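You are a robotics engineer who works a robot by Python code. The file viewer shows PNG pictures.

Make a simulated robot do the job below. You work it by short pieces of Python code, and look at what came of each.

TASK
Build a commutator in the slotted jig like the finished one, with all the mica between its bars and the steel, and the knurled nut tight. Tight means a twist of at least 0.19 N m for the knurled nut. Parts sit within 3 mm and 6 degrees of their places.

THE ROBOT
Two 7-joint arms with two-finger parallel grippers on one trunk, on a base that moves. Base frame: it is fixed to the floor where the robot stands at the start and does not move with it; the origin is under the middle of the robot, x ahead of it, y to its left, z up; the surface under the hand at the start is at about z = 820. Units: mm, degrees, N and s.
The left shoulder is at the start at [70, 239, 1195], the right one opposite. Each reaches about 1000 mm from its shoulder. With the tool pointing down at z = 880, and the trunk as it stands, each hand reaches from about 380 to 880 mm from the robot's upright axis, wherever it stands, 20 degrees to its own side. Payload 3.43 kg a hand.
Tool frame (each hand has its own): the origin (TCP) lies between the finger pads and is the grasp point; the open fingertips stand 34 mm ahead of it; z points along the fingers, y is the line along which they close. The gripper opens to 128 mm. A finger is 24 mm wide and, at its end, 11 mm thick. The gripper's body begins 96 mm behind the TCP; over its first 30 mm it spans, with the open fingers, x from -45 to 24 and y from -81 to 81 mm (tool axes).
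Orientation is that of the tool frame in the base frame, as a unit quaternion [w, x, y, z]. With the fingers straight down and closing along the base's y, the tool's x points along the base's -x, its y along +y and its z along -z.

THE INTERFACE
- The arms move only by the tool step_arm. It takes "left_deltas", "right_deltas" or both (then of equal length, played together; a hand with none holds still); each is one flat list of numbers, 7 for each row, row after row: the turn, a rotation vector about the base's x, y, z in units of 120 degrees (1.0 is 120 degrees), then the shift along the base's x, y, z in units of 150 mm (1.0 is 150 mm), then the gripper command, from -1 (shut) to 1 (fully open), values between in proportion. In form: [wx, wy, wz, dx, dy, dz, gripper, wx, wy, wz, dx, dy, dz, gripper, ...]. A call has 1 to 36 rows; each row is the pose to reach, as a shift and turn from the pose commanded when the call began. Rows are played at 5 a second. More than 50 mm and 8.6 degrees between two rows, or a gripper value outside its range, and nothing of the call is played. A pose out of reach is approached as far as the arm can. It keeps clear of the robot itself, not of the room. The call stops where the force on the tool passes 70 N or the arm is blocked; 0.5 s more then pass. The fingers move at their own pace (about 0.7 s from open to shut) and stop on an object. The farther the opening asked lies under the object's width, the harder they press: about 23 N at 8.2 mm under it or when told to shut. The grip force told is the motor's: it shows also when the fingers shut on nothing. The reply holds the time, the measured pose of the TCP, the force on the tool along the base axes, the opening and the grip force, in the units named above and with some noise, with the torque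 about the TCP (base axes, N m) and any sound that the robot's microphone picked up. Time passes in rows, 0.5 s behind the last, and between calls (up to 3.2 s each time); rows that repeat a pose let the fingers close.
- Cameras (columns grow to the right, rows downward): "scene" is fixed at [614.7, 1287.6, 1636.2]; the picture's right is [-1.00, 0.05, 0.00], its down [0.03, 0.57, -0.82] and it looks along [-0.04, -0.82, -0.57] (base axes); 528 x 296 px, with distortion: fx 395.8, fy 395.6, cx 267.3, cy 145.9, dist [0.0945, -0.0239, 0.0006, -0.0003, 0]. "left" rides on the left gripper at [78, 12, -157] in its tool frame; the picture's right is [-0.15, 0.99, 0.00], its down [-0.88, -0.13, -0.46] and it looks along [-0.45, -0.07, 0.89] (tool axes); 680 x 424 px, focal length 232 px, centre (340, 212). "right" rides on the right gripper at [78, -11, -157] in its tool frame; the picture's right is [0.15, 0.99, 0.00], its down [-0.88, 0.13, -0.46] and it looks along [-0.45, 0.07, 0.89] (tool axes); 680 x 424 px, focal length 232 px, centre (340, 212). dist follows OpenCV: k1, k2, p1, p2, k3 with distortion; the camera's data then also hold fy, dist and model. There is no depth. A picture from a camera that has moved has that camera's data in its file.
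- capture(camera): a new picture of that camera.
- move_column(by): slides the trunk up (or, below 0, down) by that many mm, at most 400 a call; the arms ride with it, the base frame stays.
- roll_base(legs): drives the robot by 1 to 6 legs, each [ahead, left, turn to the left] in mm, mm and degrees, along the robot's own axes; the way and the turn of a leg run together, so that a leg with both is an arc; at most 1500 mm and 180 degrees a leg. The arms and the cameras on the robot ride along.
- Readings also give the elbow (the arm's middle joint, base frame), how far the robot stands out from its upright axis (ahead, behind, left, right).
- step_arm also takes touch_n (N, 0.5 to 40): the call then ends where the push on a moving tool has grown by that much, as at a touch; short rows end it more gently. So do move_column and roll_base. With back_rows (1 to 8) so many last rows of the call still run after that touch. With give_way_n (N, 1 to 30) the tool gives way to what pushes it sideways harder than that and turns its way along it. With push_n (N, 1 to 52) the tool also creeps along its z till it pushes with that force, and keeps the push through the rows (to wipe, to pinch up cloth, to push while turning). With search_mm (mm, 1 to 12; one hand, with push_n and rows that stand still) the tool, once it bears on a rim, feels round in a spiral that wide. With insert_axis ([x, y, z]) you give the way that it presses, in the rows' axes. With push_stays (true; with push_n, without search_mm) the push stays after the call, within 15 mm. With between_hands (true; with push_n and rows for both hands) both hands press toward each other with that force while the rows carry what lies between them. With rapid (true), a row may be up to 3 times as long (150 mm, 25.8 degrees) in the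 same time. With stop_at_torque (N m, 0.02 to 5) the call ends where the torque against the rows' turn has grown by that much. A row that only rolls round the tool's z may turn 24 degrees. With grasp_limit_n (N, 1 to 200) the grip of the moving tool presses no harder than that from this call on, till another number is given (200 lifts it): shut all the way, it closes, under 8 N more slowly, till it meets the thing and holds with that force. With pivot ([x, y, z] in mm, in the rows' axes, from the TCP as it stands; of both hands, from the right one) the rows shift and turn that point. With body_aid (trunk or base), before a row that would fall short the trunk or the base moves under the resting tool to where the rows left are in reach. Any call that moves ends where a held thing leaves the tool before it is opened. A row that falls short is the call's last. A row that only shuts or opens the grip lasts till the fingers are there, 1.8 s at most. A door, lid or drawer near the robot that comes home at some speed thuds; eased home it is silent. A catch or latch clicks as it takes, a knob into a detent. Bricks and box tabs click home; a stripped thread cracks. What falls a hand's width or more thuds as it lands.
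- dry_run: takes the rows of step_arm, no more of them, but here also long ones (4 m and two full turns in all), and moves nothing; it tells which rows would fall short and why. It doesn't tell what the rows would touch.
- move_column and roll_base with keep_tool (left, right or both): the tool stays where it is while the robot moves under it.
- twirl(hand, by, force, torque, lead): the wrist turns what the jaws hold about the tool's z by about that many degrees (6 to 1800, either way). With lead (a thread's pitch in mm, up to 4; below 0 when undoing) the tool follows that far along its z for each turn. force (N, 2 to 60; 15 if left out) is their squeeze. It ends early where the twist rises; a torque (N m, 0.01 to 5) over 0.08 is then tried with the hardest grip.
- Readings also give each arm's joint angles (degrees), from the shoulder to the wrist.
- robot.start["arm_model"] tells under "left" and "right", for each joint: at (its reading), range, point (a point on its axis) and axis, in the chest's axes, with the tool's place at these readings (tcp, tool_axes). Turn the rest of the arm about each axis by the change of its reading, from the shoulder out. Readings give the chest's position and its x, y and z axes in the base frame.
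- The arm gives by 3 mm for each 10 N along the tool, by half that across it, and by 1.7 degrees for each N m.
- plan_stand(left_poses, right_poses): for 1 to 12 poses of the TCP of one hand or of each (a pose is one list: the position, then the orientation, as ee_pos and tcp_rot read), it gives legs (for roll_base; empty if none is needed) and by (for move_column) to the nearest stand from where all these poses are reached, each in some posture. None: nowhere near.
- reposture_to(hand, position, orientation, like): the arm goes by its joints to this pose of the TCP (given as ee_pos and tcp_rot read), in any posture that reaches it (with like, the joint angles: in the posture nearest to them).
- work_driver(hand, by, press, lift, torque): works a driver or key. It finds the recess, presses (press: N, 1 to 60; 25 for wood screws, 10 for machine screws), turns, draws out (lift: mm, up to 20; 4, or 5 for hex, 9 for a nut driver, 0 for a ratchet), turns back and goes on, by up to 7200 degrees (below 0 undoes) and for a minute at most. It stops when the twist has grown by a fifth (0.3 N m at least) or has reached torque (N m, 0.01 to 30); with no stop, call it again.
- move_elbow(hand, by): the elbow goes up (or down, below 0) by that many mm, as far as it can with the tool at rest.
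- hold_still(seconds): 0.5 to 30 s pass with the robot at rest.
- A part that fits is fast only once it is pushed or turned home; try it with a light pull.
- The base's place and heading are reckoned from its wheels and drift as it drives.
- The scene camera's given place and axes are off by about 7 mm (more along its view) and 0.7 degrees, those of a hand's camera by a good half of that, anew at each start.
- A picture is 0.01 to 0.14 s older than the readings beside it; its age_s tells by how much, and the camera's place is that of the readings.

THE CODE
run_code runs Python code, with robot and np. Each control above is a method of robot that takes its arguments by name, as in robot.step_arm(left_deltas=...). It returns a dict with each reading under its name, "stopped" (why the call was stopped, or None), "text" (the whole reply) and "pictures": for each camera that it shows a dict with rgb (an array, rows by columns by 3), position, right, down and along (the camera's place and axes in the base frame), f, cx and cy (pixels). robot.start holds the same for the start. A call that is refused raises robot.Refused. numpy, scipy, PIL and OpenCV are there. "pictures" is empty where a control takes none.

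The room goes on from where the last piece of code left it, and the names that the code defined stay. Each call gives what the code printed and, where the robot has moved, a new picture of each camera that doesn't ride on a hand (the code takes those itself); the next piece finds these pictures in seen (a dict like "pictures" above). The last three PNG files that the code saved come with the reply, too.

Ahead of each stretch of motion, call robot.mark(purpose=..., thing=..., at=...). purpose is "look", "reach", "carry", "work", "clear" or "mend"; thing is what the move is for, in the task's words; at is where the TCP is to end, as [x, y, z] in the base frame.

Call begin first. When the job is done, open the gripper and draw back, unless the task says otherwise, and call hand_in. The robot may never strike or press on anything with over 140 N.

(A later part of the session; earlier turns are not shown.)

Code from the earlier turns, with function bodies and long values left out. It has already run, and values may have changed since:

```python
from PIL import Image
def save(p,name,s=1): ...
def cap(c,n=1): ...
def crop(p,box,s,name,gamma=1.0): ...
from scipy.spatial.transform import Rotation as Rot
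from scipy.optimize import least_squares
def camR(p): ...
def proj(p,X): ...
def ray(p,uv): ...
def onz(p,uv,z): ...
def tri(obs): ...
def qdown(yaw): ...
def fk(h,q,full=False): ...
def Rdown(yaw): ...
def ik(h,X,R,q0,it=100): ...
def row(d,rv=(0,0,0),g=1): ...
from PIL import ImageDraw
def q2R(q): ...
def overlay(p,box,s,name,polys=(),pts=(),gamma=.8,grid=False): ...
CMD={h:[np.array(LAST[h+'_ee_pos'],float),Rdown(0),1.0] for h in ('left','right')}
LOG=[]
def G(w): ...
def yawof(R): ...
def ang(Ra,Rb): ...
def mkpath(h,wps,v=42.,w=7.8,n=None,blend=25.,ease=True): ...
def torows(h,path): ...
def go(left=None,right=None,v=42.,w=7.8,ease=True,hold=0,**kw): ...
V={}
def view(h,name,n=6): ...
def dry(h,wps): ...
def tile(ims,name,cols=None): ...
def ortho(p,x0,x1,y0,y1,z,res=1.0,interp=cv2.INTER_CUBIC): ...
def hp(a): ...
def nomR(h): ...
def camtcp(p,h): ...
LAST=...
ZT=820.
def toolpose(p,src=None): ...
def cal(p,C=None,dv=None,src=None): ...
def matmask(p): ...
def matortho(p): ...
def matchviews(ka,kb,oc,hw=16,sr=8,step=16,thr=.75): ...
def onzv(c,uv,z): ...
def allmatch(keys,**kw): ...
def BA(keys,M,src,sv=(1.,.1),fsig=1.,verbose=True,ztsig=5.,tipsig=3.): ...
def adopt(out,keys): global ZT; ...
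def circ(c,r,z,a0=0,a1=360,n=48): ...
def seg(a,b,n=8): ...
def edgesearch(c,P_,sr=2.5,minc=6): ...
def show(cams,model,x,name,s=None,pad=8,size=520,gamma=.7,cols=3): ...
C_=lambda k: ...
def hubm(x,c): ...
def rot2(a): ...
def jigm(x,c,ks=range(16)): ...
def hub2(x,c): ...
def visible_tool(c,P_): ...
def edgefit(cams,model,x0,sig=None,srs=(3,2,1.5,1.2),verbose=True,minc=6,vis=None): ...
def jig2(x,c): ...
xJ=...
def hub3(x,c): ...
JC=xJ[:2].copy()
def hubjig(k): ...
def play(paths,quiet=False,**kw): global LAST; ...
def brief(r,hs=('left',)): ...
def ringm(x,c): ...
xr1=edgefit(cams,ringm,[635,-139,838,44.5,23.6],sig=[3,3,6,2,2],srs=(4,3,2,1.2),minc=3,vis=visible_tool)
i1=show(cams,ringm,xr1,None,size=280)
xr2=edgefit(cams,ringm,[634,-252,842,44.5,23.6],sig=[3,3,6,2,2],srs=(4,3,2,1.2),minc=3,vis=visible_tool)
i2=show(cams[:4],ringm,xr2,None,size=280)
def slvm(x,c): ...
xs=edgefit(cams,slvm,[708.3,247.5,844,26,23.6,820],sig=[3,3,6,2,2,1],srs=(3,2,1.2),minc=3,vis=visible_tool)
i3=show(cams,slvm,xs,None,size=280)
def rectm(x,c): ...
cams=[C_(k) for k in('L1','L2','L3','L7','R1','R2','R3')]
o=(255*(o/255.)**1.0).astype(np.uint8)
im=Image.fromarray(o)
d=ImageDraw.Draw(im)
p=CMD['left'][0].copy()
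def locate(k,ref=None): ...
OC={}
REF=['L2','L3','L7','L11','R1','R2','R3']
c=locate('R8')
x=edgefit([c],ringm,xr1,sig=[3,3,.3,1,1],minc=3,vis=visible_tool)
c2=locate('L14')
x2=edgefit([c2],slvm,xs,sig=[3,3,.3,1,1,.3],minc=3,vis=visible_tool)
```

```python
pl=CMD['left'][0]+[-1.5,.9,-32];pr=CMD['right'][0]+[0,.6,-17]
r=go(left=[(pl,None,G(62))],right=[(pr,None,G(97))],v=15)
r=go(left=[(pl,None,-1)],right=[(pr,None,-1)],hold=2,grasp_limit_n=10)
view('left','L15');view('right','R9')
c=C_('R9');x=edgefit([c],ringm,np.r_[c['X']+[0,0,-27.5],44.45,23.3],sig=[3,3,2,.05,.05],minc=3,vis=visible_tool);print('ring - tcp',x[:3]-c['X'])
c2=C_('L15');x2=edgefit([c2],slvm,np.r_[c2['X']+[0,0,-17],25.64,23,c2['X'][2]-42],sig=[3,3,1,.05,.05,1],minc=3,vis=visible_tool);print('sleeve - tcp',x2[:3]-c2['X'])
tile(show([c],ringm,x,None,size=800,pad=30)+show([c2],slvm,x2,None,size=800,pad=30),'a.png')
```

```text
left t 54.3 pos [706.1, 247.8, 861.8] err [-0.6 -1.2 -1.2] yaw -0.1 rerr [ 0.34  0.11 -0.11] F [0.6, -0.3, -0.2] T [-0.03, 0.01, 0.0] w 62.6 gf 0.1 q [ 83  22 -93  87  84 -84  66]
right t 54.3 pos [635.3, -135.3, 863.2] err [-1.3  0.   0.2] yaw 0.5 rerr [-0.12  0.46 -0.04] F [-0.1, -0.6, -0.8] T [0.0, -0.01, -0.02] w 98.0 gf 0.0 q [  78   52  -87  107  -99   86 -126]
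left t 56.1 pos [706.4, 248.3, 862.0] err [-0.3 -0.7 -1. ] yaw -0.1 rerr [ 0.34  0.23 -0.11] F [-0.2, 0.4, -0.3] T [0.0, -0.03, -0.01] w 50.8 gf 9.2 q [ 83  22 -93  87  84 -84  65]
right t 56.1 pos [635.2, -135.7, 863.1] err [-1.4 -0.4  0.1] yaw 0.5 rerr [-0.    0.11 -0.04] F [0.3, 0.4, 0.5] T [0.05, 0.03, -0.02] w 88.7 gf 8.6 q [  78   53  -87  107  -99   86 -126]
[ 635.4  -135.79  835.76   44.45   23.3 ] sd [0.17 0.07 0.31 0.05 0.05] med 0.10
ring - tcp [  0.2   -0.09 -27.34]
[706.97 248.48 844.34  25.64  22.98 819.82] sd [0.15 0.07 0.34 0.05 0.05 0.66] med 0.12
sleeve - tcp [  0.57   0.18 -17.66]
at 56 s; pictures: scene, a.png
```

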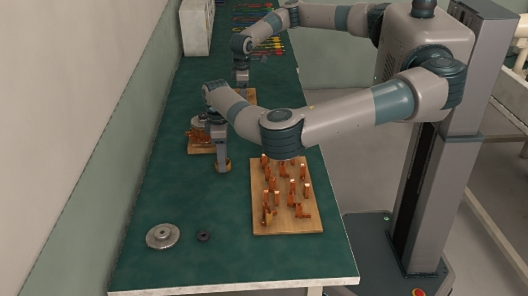

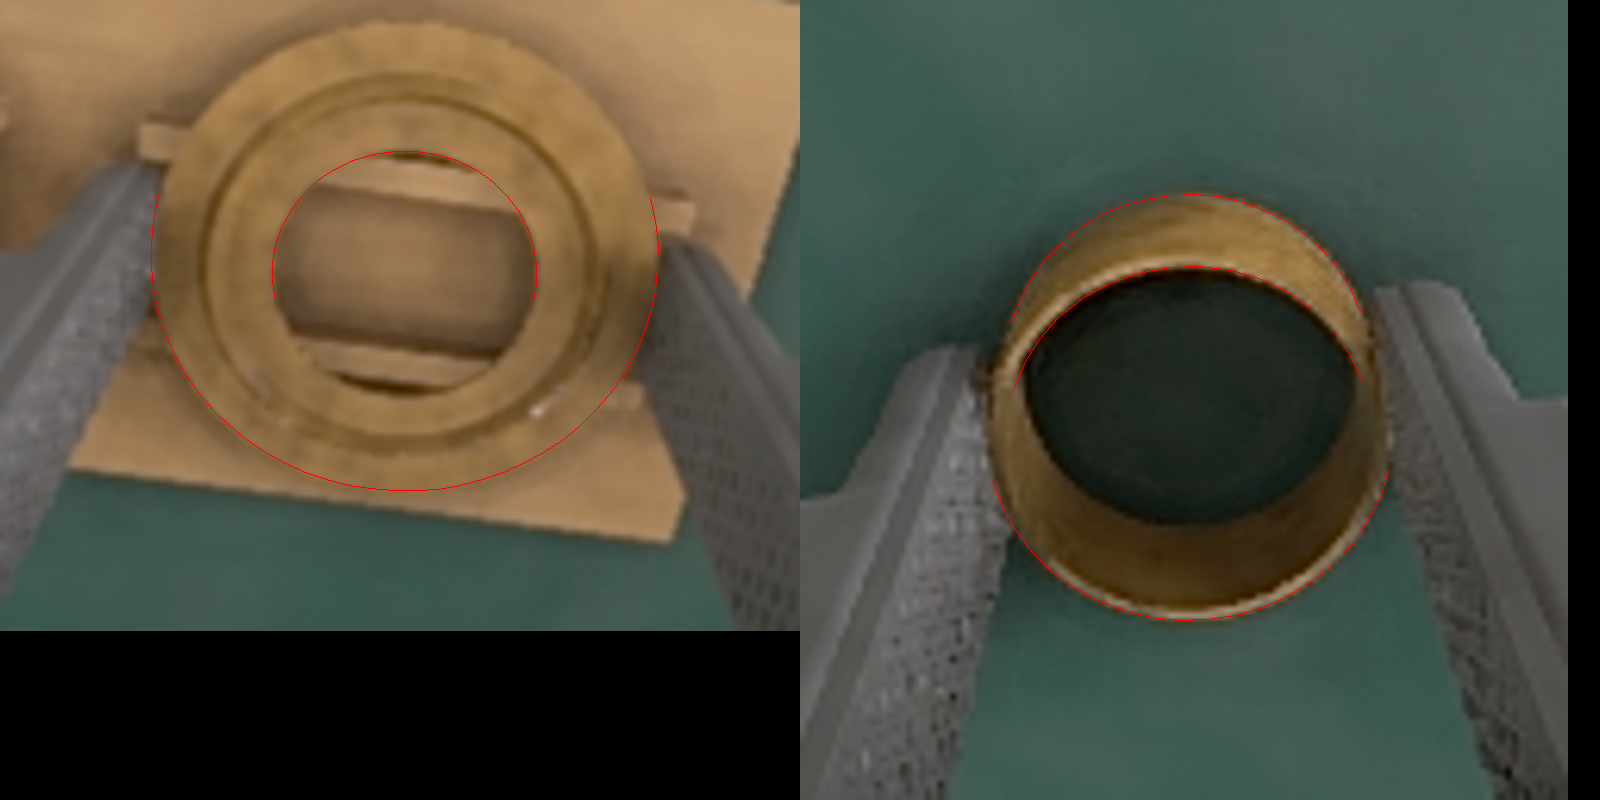

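```python
robot.mark(purpose='carry',thing='lower mica ring',at=[524.7,72.8,883])
pl=CMD['left'][0].copy();pr=CMD['right'][0].copy()
r=go(left=[(pl+[0,0,40],),([665,250,965],)],right=[(pr+[0,0,20],None,None,15),(pr+[-15,30,85],),([545,38,968],),([525.5,72.8,966],None,None,25),([525.5,72.8,945],None,None,20)])
view('left','L16');view('right','R10')
def jigfit(c,show_=False):
    return edgefit([c],jig2,xJ,sig=[2,2,1,1.]+[.001]*6,srs=(2,1.5,1.2,1),minc=3,vis=visible_tool)
c=locate('R10');x=edgefit([c],ringm,np.r_[c['X']+[0,0,-27.5],44.45,23.3],sig=[3,3,2,.05,.05],minc=3,vis=visible_tool);print('ring - tcp',x[:3]-c['X'],'need',JC-x[:2])
tile(show([c],lambda y,c:ringm(x,c)+jig2(xJ,c),x,None,size=900,pad=30),'a.png');save(V['L16'],'l.png',2)
```

```text
left t 59.9 pos [665.5, 251.0, 964.1] err [ 0.5  1.  -0.9] yaw -0.1 rerr [ 0.34  0.23 -0.11] F [1.1, 0.0, -0.9] T [-0.01, -0.02, 0.01] w 50.8 gf 9.2 q [ 90  25 -89  98  90 -91  72]
right t 59.9 pos [523.8, 70.6, 944.8] err [-1.7 -2.2 -0.2] yaw 0.5 rerr [-0.    0.23 -0.04] F [-0.6, -0.3, -0.7] T [0.02, 0.05, -0.02] w 88.7 gf 9.3 q [ 85  32 -86 126 -93  94 -86]
R10 n 117 dv [ 0.53  0.49 -0.19 -0.13 -0.1   0.09] true-cmd [-1.17 -1.71 -0.39]
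[524.29  70.9  918.36  44.44  23.32] sd [0.15 0.07 0.29 0.05 0.05] med 0.09
ring - tcp [ -0.04  -0.19 -26.26] need [0.39 1.87]
at 60 s; pictures: scene, a.png, l.png
```

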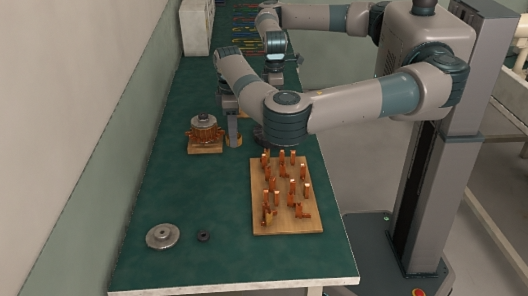

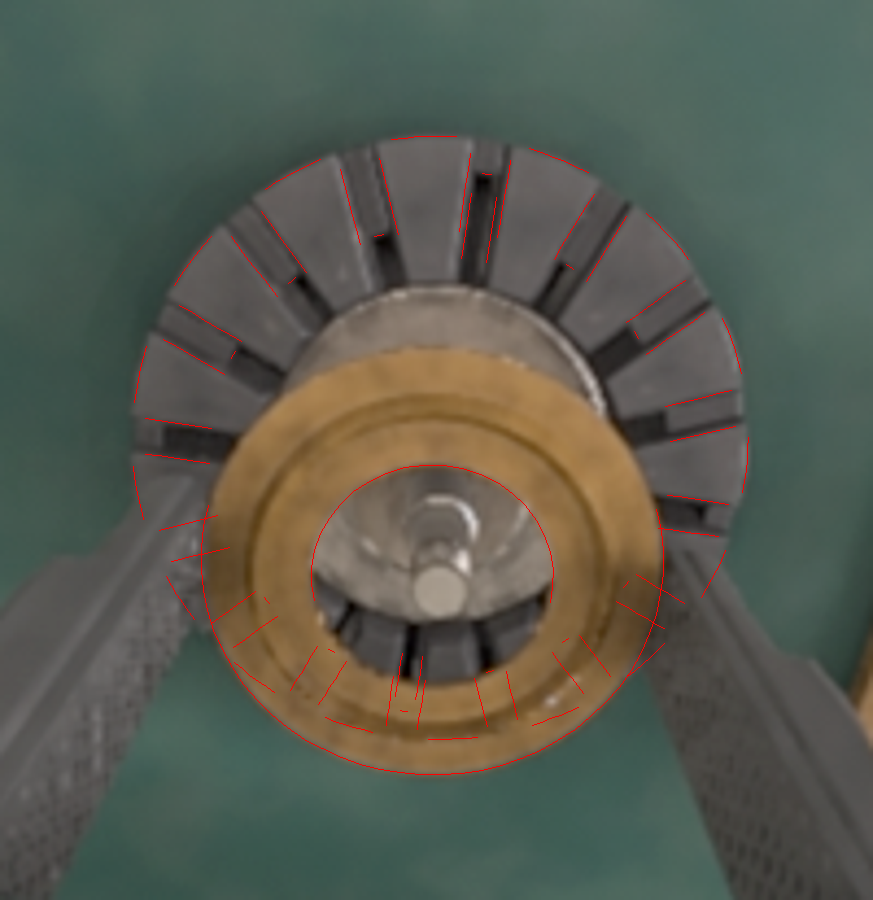

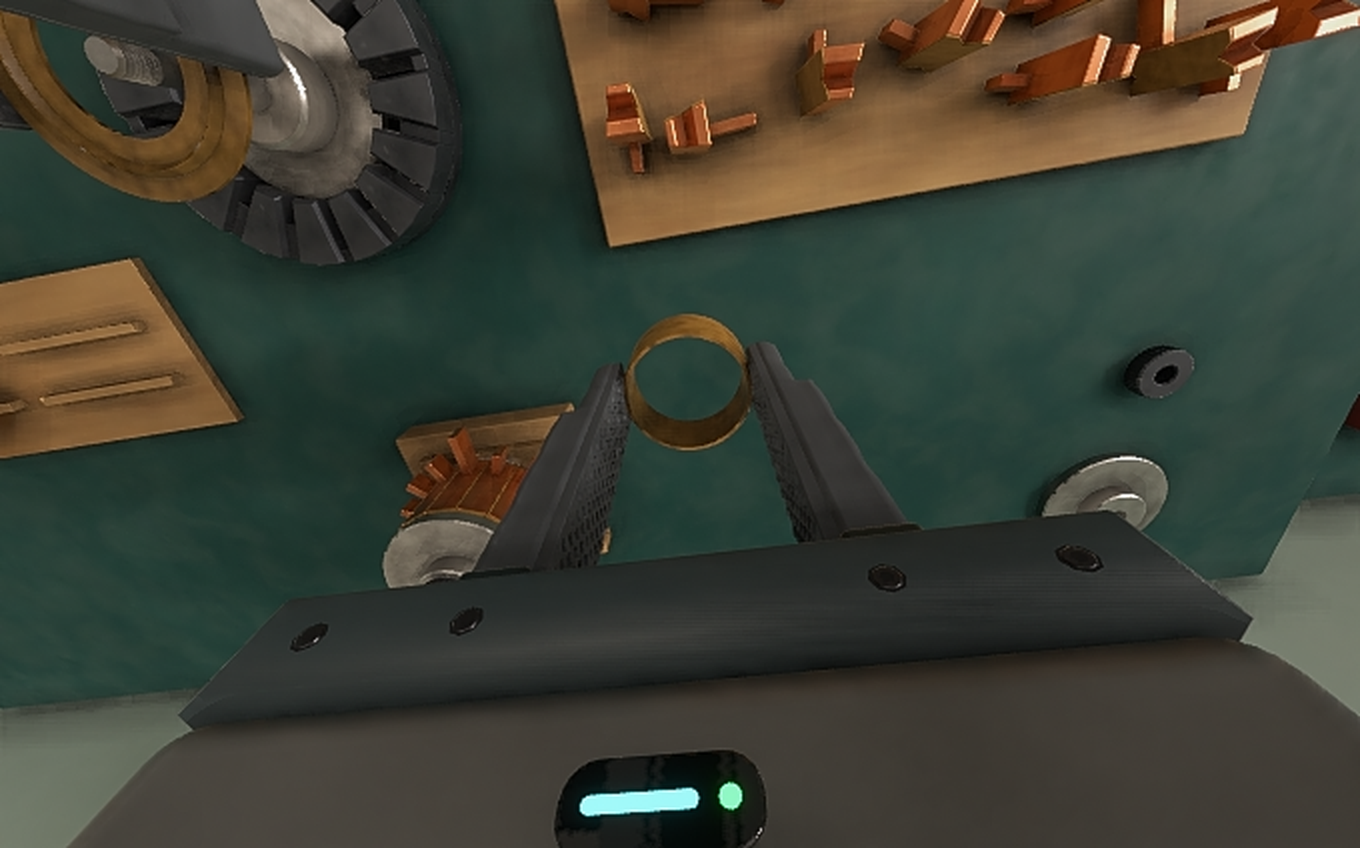

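```python
pr=CMD['right'][0].copy()
r=go(right=[(pr+[.3,1.7,-20],),(pr+[.3,1.7,-53],)],v=20)
view('right','R11');view('left','L17')
c=locate('R11');x=edgefit([c],ringm,np.r_[c['X']+[0,0,-27],44.45,23.3],sig=[3,3,1,.05,.05],minc=3,vis=visible_tool);print('ring - tcp',x[:3]-c['X'],'need',JC-x[:2])
def bossm(x,c):
    cx,cy,z,r,zs=x
    a=np.degrees(np.arctan2(c['position'][1]-cy,c['position'][0]-cx))
    return [circ((cx,cy),r,z,a-100,a+100,24),circ((cx,cy),4.9,zs,a+80,a+280,12)]
c2=locate('L16')
xb=edgefit([C_('L13'),C_('L16'),C_('R7') if 0 else C_('R10')],bossm,[524.7,72.8,857,22.6,920.5],sig=[1,1,2,.5,2],minc=4)
tile(show([c],lambda y,c:ringm(x,c)+bossm(xb,c),x,None,size=800,pad=30)+show([C_('L17')],lambda y,c:bossm(xb,c),x,None,size=800,pad=60),'a.png')
```

```text
right t 61.3 pos [524.3, 71.8, 892.2] err [-1.5 -2.7  0.2] yaw 0.5 rerr [-0.12  0.23 -0.04] F [-0.6, 0.0, -0.5] T [-0.01, 0.0, -0.01] w 88.7 gf 8.9 q [  80   31  -89  125 -100   91  -87]
R11 n 55 dv [ 0.53  0.95  0.27 -0.08 -0.03  0.08] true-cmd [-0.97 -1.75  0.47]
[524.76  72.57 866.02  44.46  23.29] sd [0.17 0.07 0.3  0.05 0.05] med 0.14
ring - tcp [ -0.06  -0.18 -26.45] need [-0.08  0.21]
L16 n 223 dv [0.83 0.29 0.21 0.02 0.01 0.01] true-cmd [ 1.33  1.29 -0.69]
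[525.37  72.74 857.84  22.7  921.16] sd [0.05 0.06 0.21 0.07 0.09] med 0.20
at 61 s; pictures: scene, a.png
```

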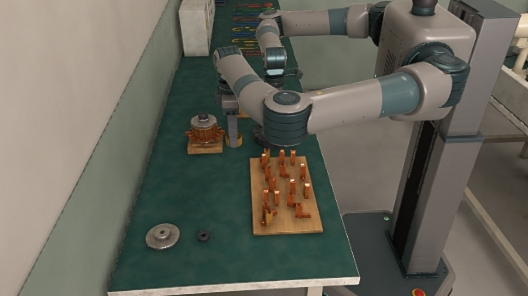

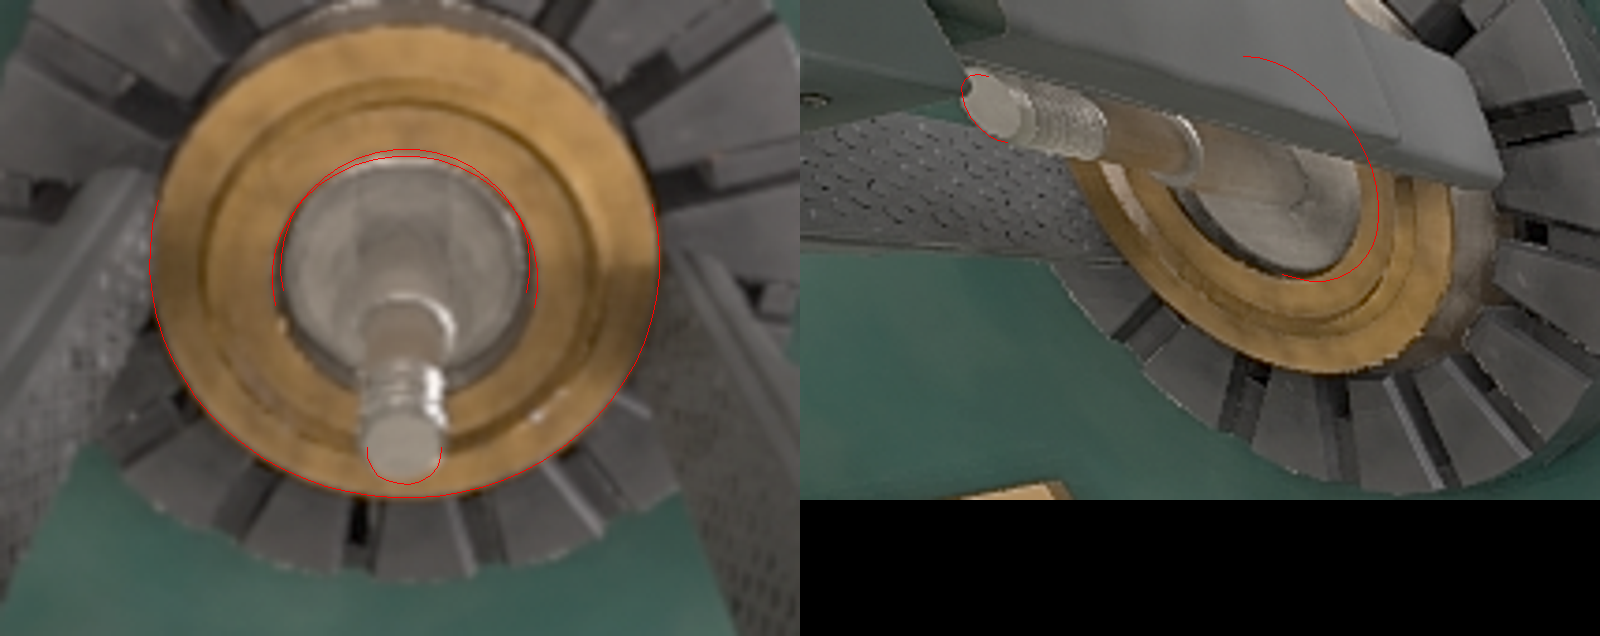

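```python
pr=CMD['right'][0].copy()
r=go(right=[(pr+[0,.2,-13],)],v=2.2,touch_n=2.5)
view('right','R12');view('left','L18')
c=locate('R12');print(c['X'])
x=edgefit([c],ringm,np.r_[c['X']+[0,0,-27],44.45,23.3],sig=[3,3,1,.05,.05],minc=3,vis=visible_tool);print('ring - tcp',x[:3]-c['X'],'need',JC-x[:2])
tile([crop(V['R12'],(260,120,420,260),5,None,.7),crop(V['L18'],(40,0,220,140),5,None,.7)],'a.png')
```

```text
right t 63.3 pos [523.9, 72.8, 884.1] err [-1.9 -1.9  5.1] yaw 0.5 rerr [-0.12  0.23 -0.04] F [-0.5, -3.0, 1.0] T [-0.02, 0.0, -0.01] w 88.7 gf 8.9 q [  79   31  -90  124 -101   91  -88]
  > stopped in row 7 (right hand): the force on the tool changed by as much as was asked; the commanded pose now lies on the row's line, as far along as the tool got
R12 n 46 dv [ 1.06 -0.17  0.02 -0.01  0.03  0.19] true-cmd [ 1.06 -0.17  0.02]
[524.96  72.63 884.12]
[528.05  73.28 853.47  44.44  23.25] sd [0.19 0.09 0.43 0.05 0.05] med 0.26
ring - tcp [  3.09   0.64 -30.66] need [-3.37 -0.5 ]
at 63 s; pictures: scene, a.png
```

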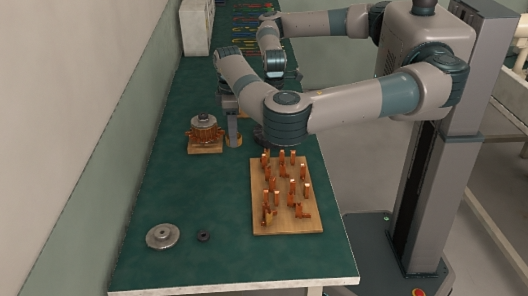

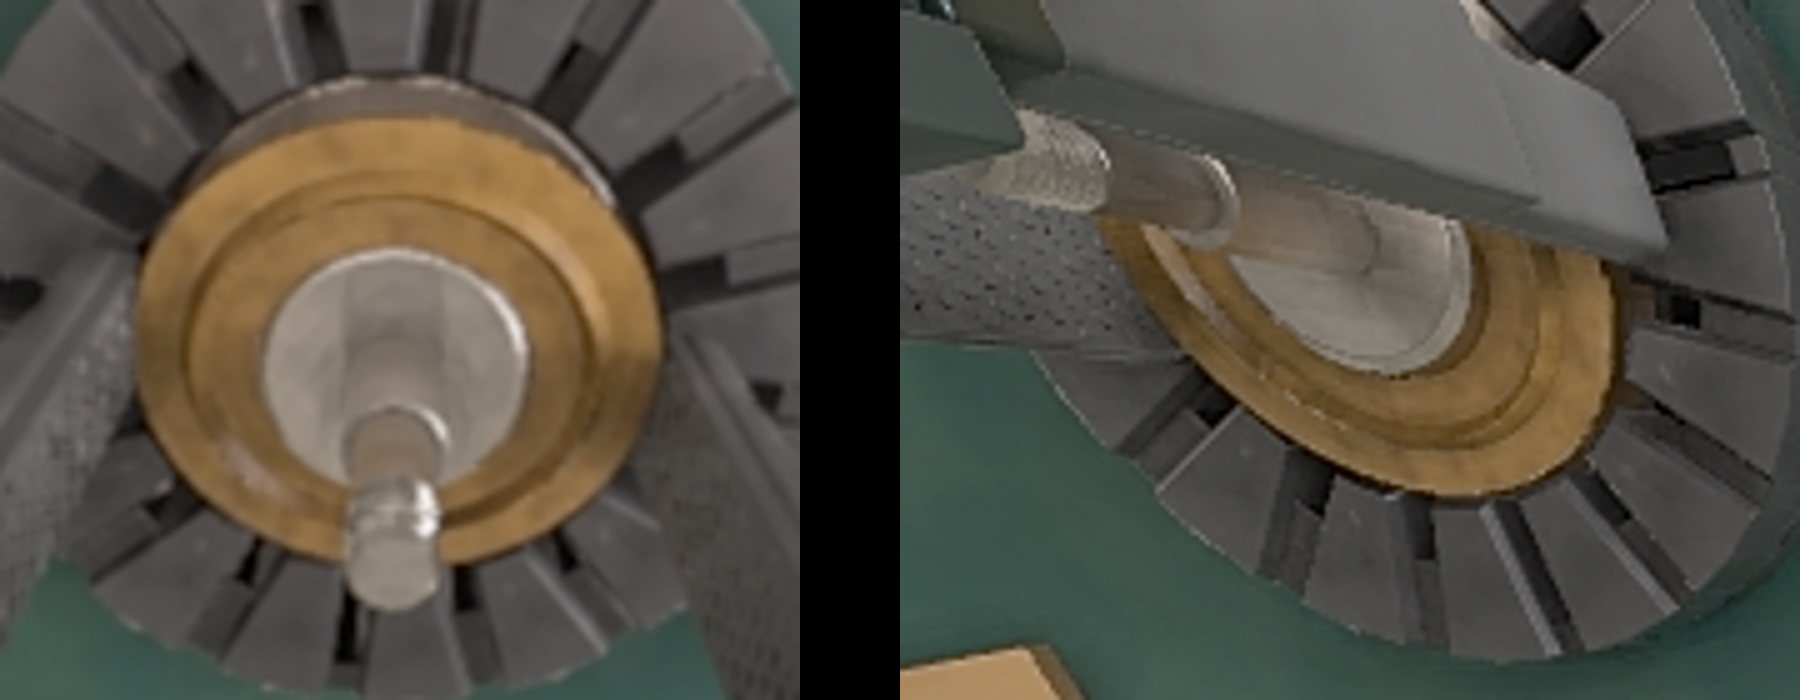

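```python
def ringt(x,c):
    R=Rot.from_rotvec(np.radians([x[3],x[4],0])).as_matrix()
    a=np.degrees(np.arctan2(c['position'][1]-x[1],c['position'][0]-x[0]))
    return [p@R.T+x[:3] for p in(circ((0,0),44.45,0,a-60,a+60,20),circ((0,0),44.45,0,a+70,a+160,16),circ((0,0),44.45,0,a+200,a+290,16),circ((0,0),23.3,0,a-130,a+130,30))]
cl=locate('L18')
x=edgefit([c],ringt,[524.8,72.6,857.6,0,10],sig=[3,3,2,3,10],srs=(4,3,2,1.2),minc=3,vis=visible_tool)
xb=edgefit([C_('R11')],bossm,[524.7,72.8,857.5,22.7,921.5],sig=[1,1,.5,.1,2],minc=4)
tile(show([c],lambda y,c:ringt(x,c),x,None,size=800,pad=10)+show([cl],lambda y,c:ringt(x,c)+bossm(xb,c),x,None,size=800,pad=10),'a.png')
```

```text
L18 n 229 dv [ 0.96  0.32 -0.    0.02  0.02  0.02] true-cmd [ 1.46  0.82 -1.  ]
[525.33  72.47 857.63  -0.3   10.51] sd [0.16 0.08 0.43 0.24 0.34] med 0.20
[526.21  72.99 857.18  22.5  919.21] sd [0.2  0.1  0.48 0.09 0.36] med 0.31
at 63 s; pictures: a.png
```

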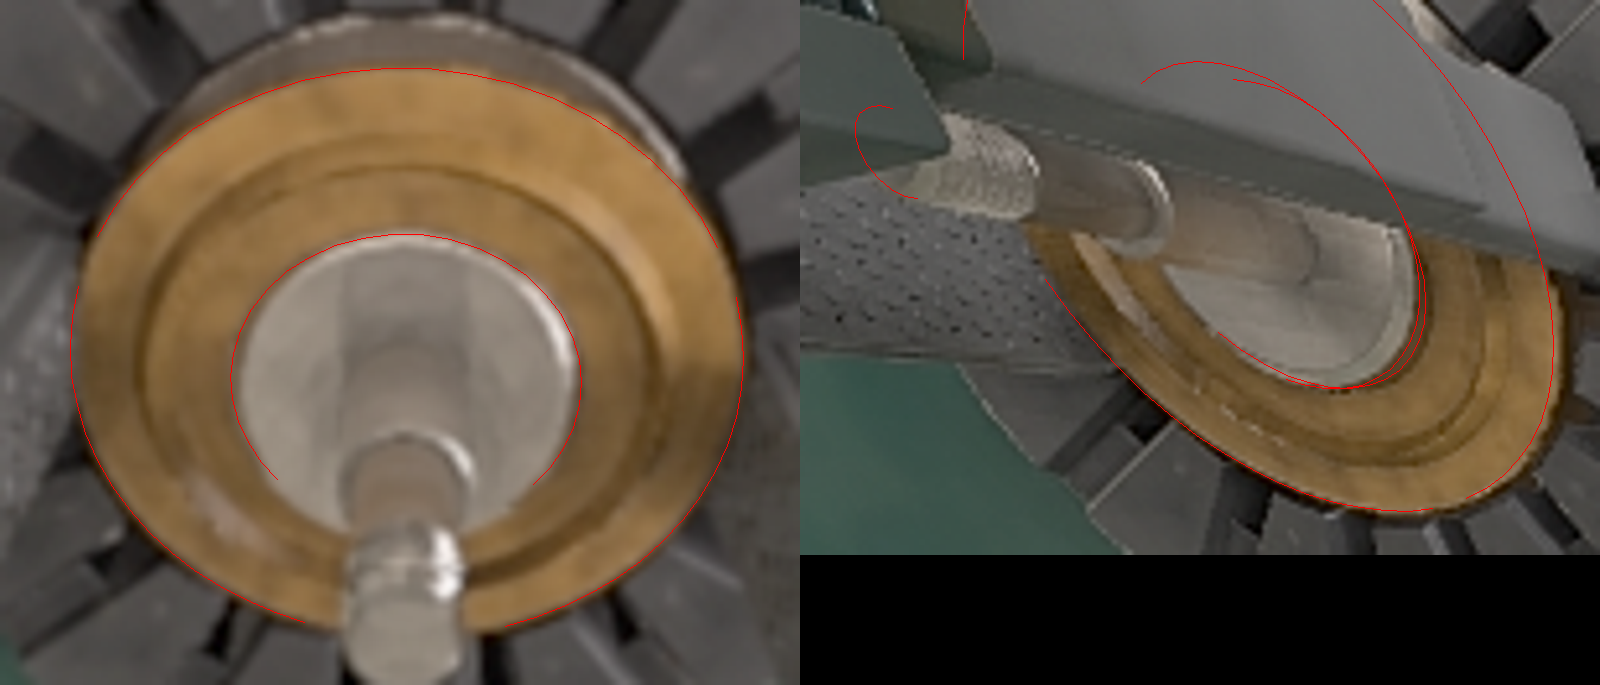

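```python
pr=CMD['right'][0].copy()
path=[(pr+[-.6,-.2,.3],CMD['right'][1],-1.),(pr+[-1.2,-.3,.5],CMD['right'][1],-1.),(pr+[-1.2,-.3,.5],CMD['right'][1],-1.),(pr+[-1.2,-.3,.5],CMD['right'][1],G(97)),(pr+[-1.2,-.3,.5],CMD['right'][1],G(97))]
r=play({'right':path})
view('right','R13');view('left','L19')
tile([crop(V['R13'],(260,120,420,260),5,None,.7),crop(V['L19'],(40,0,220,140),5,None,.7)],'a.png')
```

```text
right t 64.5 pos [523.8, 72.9, 884.9] err [1.1 0.4 0.3] yaw 0.5 rerr [-0.12  0.23 -0.04] F [-1.3, 0.2, -0.3] T [0.05, 0.01, 0.0] w 97.5 gf 0.1 q [  79   31  -90  124 -101   91  -87]
at 65 s; pictures: scene, a.png
```

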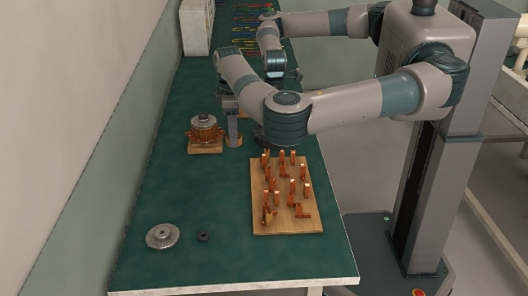

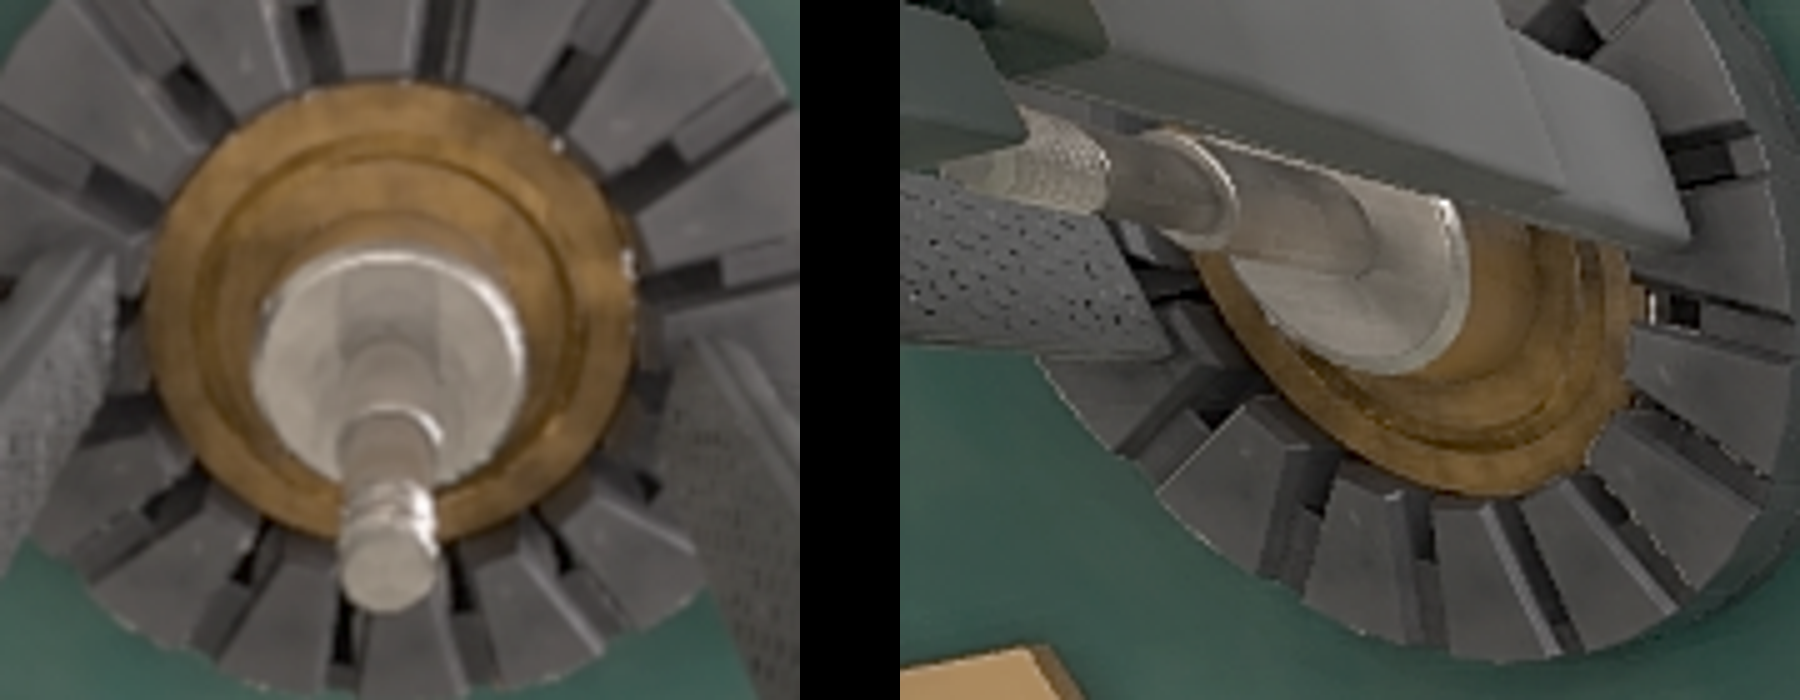

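```python
c=locate('R13');x=edgefit([c],ringt,[524.7,72.7,838,0,0],sig=[2,2,2,3,3],srs=(3,2,1.2),minc=3,vis=visible_tool)
robot.mark(purpose='clear',thing='lower mica ring',at=[610,-190,935])
pr=CMD['right'][0].copy()
r=go(right=[(pr+[0,0,30],None,G(101),25),(pr+[0,0,80],),([590,-120,965],Rdown(15)),([612,-190,935],Rdown(25))])
robot.mark(purpose='carry',thing='mica sleeve',at=[524.7,72.8,880])
r=go(left=[([560,115,982],),([524,72.3,978],None,None,25),([524,72.3,950],None,None,25),([524,72.3,912],None,None,20)])
view('left','L20');view('right','R14')
c=locate('L20');xs2=edgefit([c],slvm,np.r_[c['X']+[.5,0,-17.5],25.64,23,c['X'][2]-42.5],sig=[3,3,.5,.05,.05,.5],minc=3,vis=visible_tool);print('sleeve - tcp',xs2[:3]-c['X'],'need',JC-xs2[:2])
jigfit(c)
tile(show([c],lambda y,c:slvm(xs2,c)+jig2(xJ,c),x,None,size=900,pad=10),'a.png');save(V['R14'],'r.png',2)
```

```text
R13 n 48 dv [ 0.61  0.32 -0.56 -0.08  0.03  0.11] true-cmd [ 1.71  0.72 -0.26]
[524.65  72.34 840.2   -0.47  -0.98] sd [0.11 0.09 0.34 0.41 0.45] med 0.19
right t 68.0 pos [613.4, -190.9, 935.3] err [ 1.4 -0.9  0.3] yaw 24.7 rerr [-0.25  0.06 -0.29] F [-0.5, 0.1, 0.5] T [-0.01, -0.03, 0.0] w 101.4 gf 0.1 q [  82   60  -83  111  -94   92 -154]
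left t 70.6 pos [526.2, 72.6, 911.1] err [ 2.2  0.3 -0.9] yaw -0.1 rerr [ 0.34  0.23 -0.11] F [0.4, -1.0, 0.0] T [0.03, -0.01, 0.01] w 50.8 gf 9.4 q [ 85   4 -93 106  85 -89 101]
L20 n 60 dv [ 0.1   0.79  0.44 -0.04 -0.02 -0.09] true-cmd [ 2.3   1.09 -0.46]
[526.69  73.58 894.05  25.64  23.01 869.2 ] sd [0.11 0.08 0.28 0.05 0.05 0.43] med 0.12
sleeve - tcp [  0.39   0.19 -17.48] need [-2.   -0.81]
[524.78  72.85   0.51 850.01  77.23   4.48   2.91   3.09  58.56  70.43] sd [0.04 0.03 0.03 0.1  0.   0.   0.   0.   0.   0.  ] med 0.16
at 71 s; pictures: scene, a.png, r.png
```

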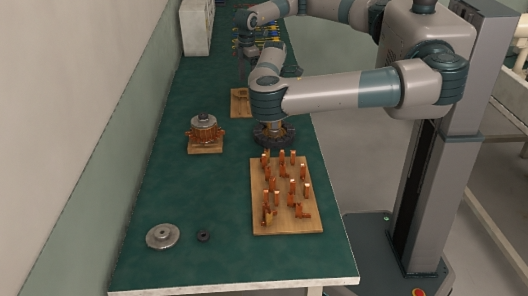

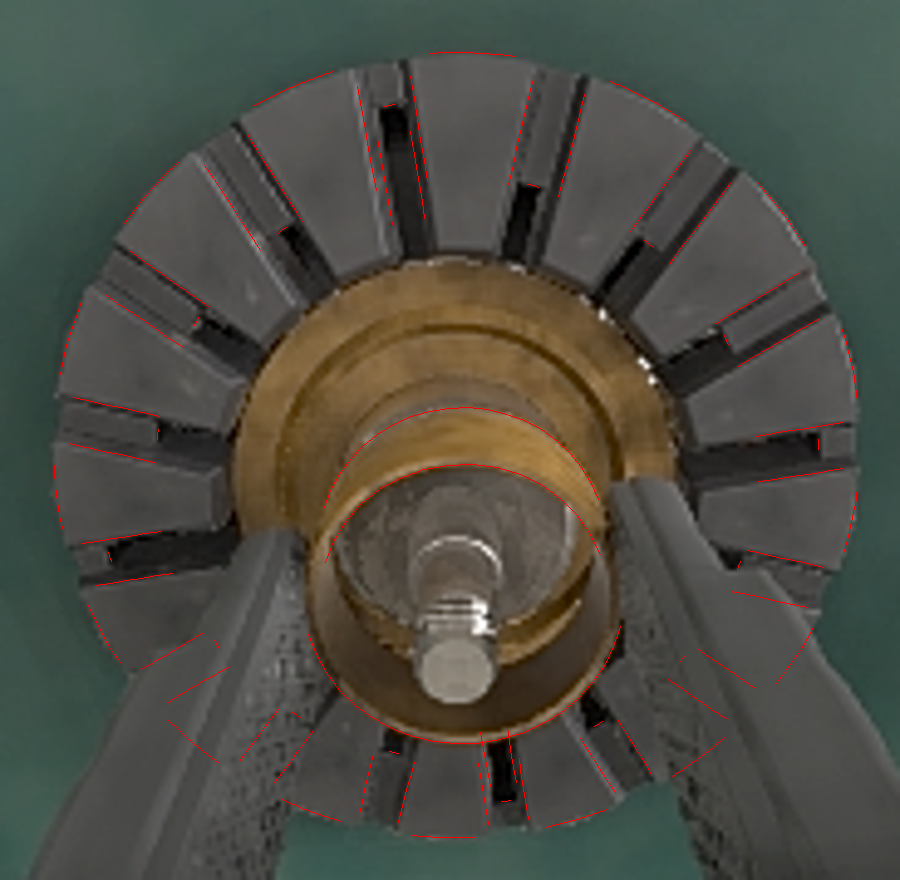

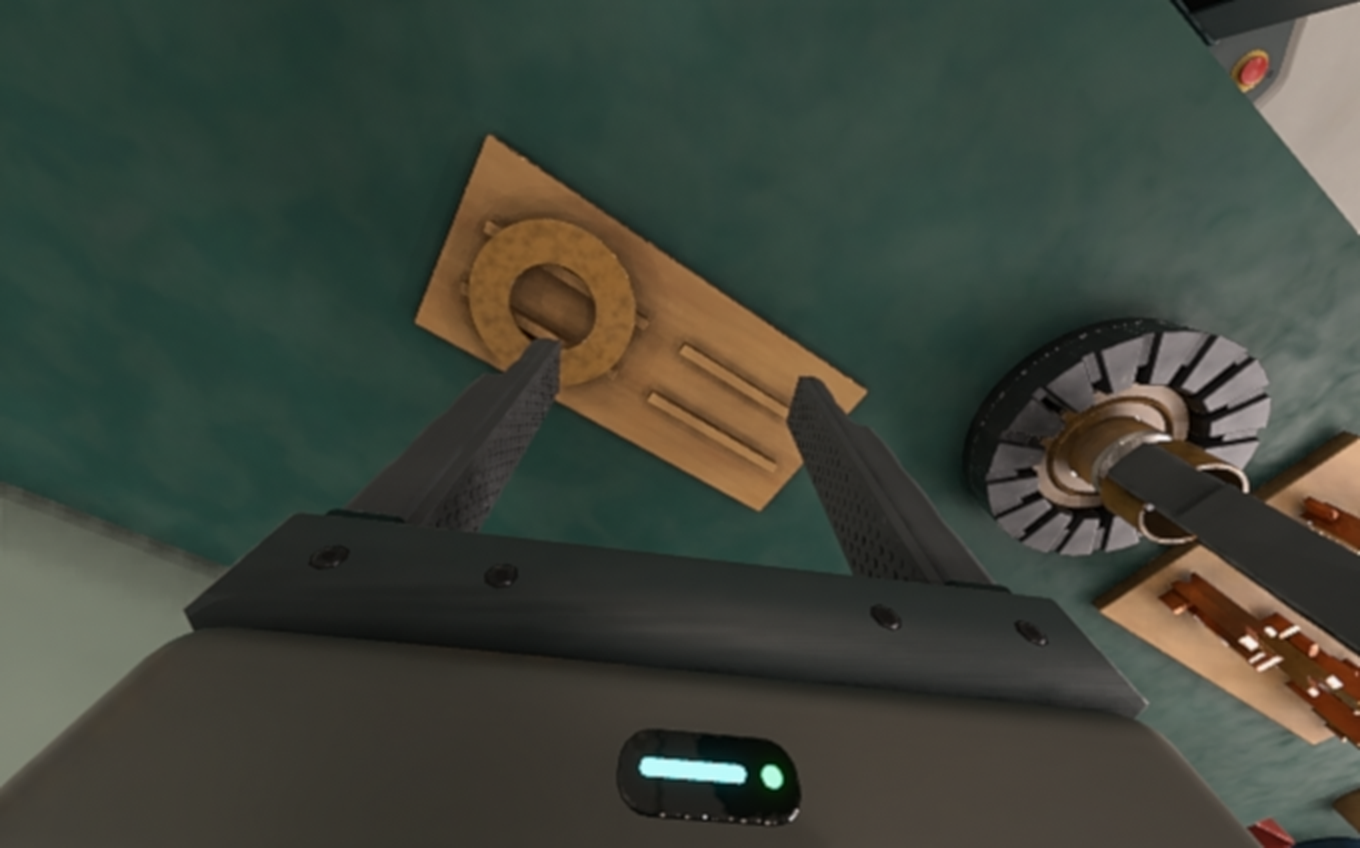

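```python
p=CMD['left'][0].copy()
r=go(left=[(p+[-1.9,-.7,-6],)],v=6)
view('left','L21')
c=locate('L21');xs2=edgefit([c],slvm,np.r_[c['X']+[.5,0,-17.5],25.64,23,c['X'][2]-42.5],sig=[3,3,.5,.05,.05,.5],minc=3,vis=visible_tool);xx=jigfit(c);print('sleeve - tcp',xs2[:3]-c['X'],'need',JC-xs2[:2],xx[:2]-xs2[:2])
tile(show([c],lambda y,c:slvm(xs2,c),x,None,size=800,pad=20),'a.png')
```

```text
left t 71.5 pos [524.5, 72.6, 906.1] err [2.4 1.  0.1] yaw -0.1 rerr [ 0.34  0.23 -0.11] F [-0.6, -0.4, 0.4] T [0.0, 0.0, 0.02] w 50.8 gf 9.1 q [ 85   4 -93 106  84 -88 102]
L21 n 53 dv [-0.17  0.42 -0.58  0.08  0.05  0.03] true-cmd [ 2.23  1.42 -0.48]
[524.73  73.19 888.    25.65  23.   863.11] sd [0.11 0.07 0.28 0.05 0.05 0.44] med 0.14
[524.88  72.86   0.45 850.15  77.23   4.48   2.91   3.09  58.56  70.43] sd [0.04 0.03 0.03 0.1  0.   0.   0.   0.   0.   0.  ] med 0.15
sleeve - tcp [  0.4    0.18 -17.52] need [-0.05 -0.42] [ 0.15 -0.34]
at 71 s; pictures: scene, a.png
```

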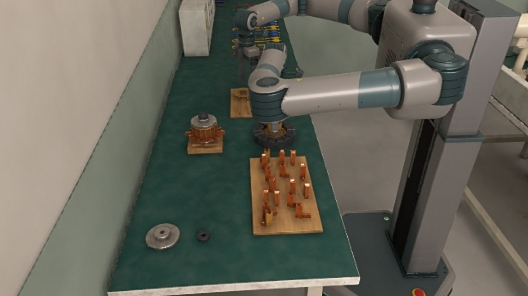

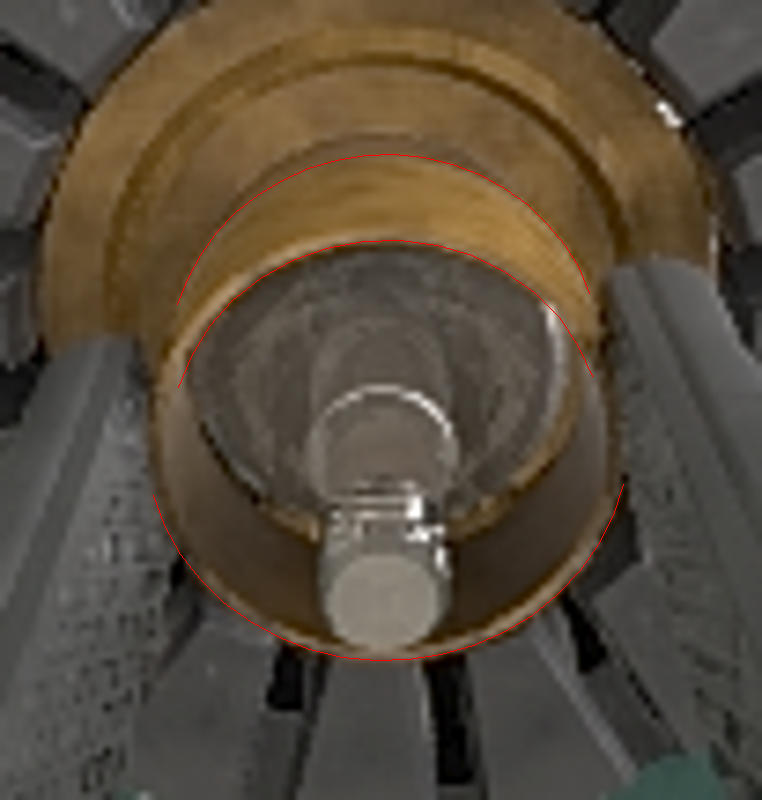

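```python
p=CMD['left'][0].copy()
r=go(left=[(p+[-.1,-.55,-1.5],None,None,1.5),(p+[-.1,-.55,-7],None,None,2.5),(p+[-.1,-.55,-27],None,None,4.5)],touch_n=4)
view('left','L22');view('right','R15')
c=locate('L22');xs2=edgefit([c],slvm,np.r_[c['X']+[.5,0,-17.5],25.64,23,c['X'][2]-42.5],sig=[3,3,.5,.05,.05,.5],minc=3,vis=visible_tool);print('sleeve - tcp',xs2[:3]-c['X'],c['X'])
tile(show([c],lambda y,c:slvm(xs2,c),x,None,size=800,pad=20)+[crop(V['R15'],(490,160,640,290),5,None,.7)],'a.png')
```

```text
left t 74.1 pos [524.0, 72.9, 882.8] err [2.   1.85 3.8 ] yaw -0.1 rerr [ 0.34  0.23 -0.11] F [0.3, -0.1, 0.8] T [0.0, 0.01, -0.01] w 50.8 gf 9.5 q [ 83   4 -94 105  82 -87 101]
  > stopped in row 10 (left hand): the force on the tool changed by as much as was asked; the commanded pose now lies on the row's line, as far along as the tool got
L22 n 34 dv [ 0.24 -0.15 -1.06  0.02  0.01 -0.1 ] true-cmd [ 0.24 -0.15 -1.06]
[525.35  72.36 864.75  25.66  22.96 838.64] sd [0.11 0.09 0.31 0.05 0.05 0.43] med 0.22
sleeve - tcp [  1.11  -0.38 -16.99] [524.24  72.75 881.74]
at 74 s; pictures: scene, a.png
```

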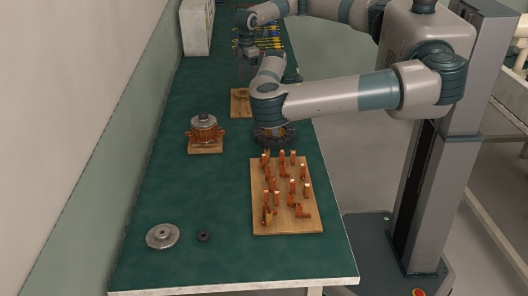

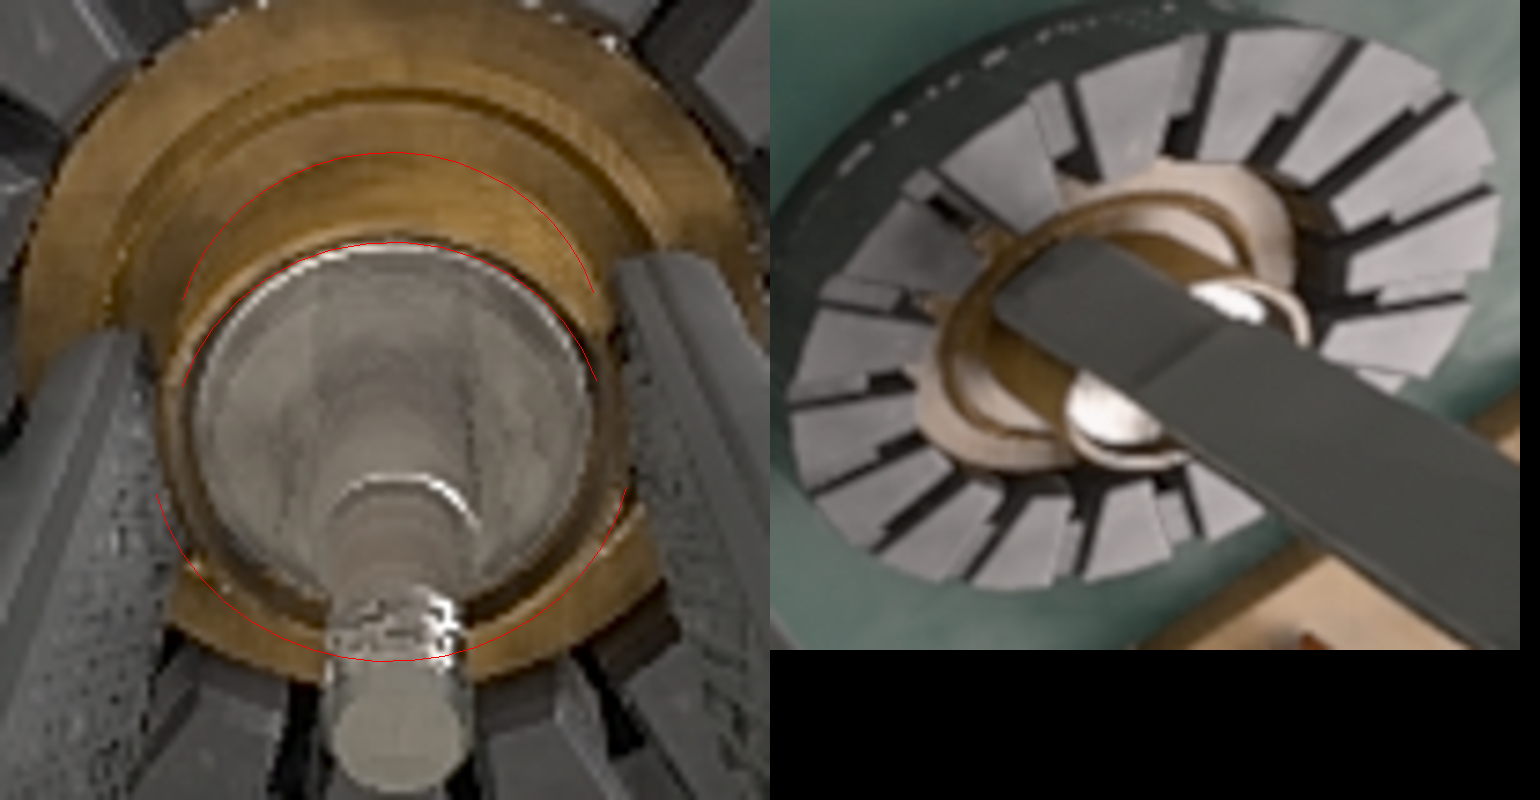

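```python
crop(V['L16'],(290,0,520,100),7,'a.png',.8)
crop(V['L7'],(480,60,680,210),8,'b.png',.8)
crop(V['L2'],(85,30,365,190),6,'c.png',.8)
```

```text
at 74 s; pictures: a.png, b.png, c.png
```

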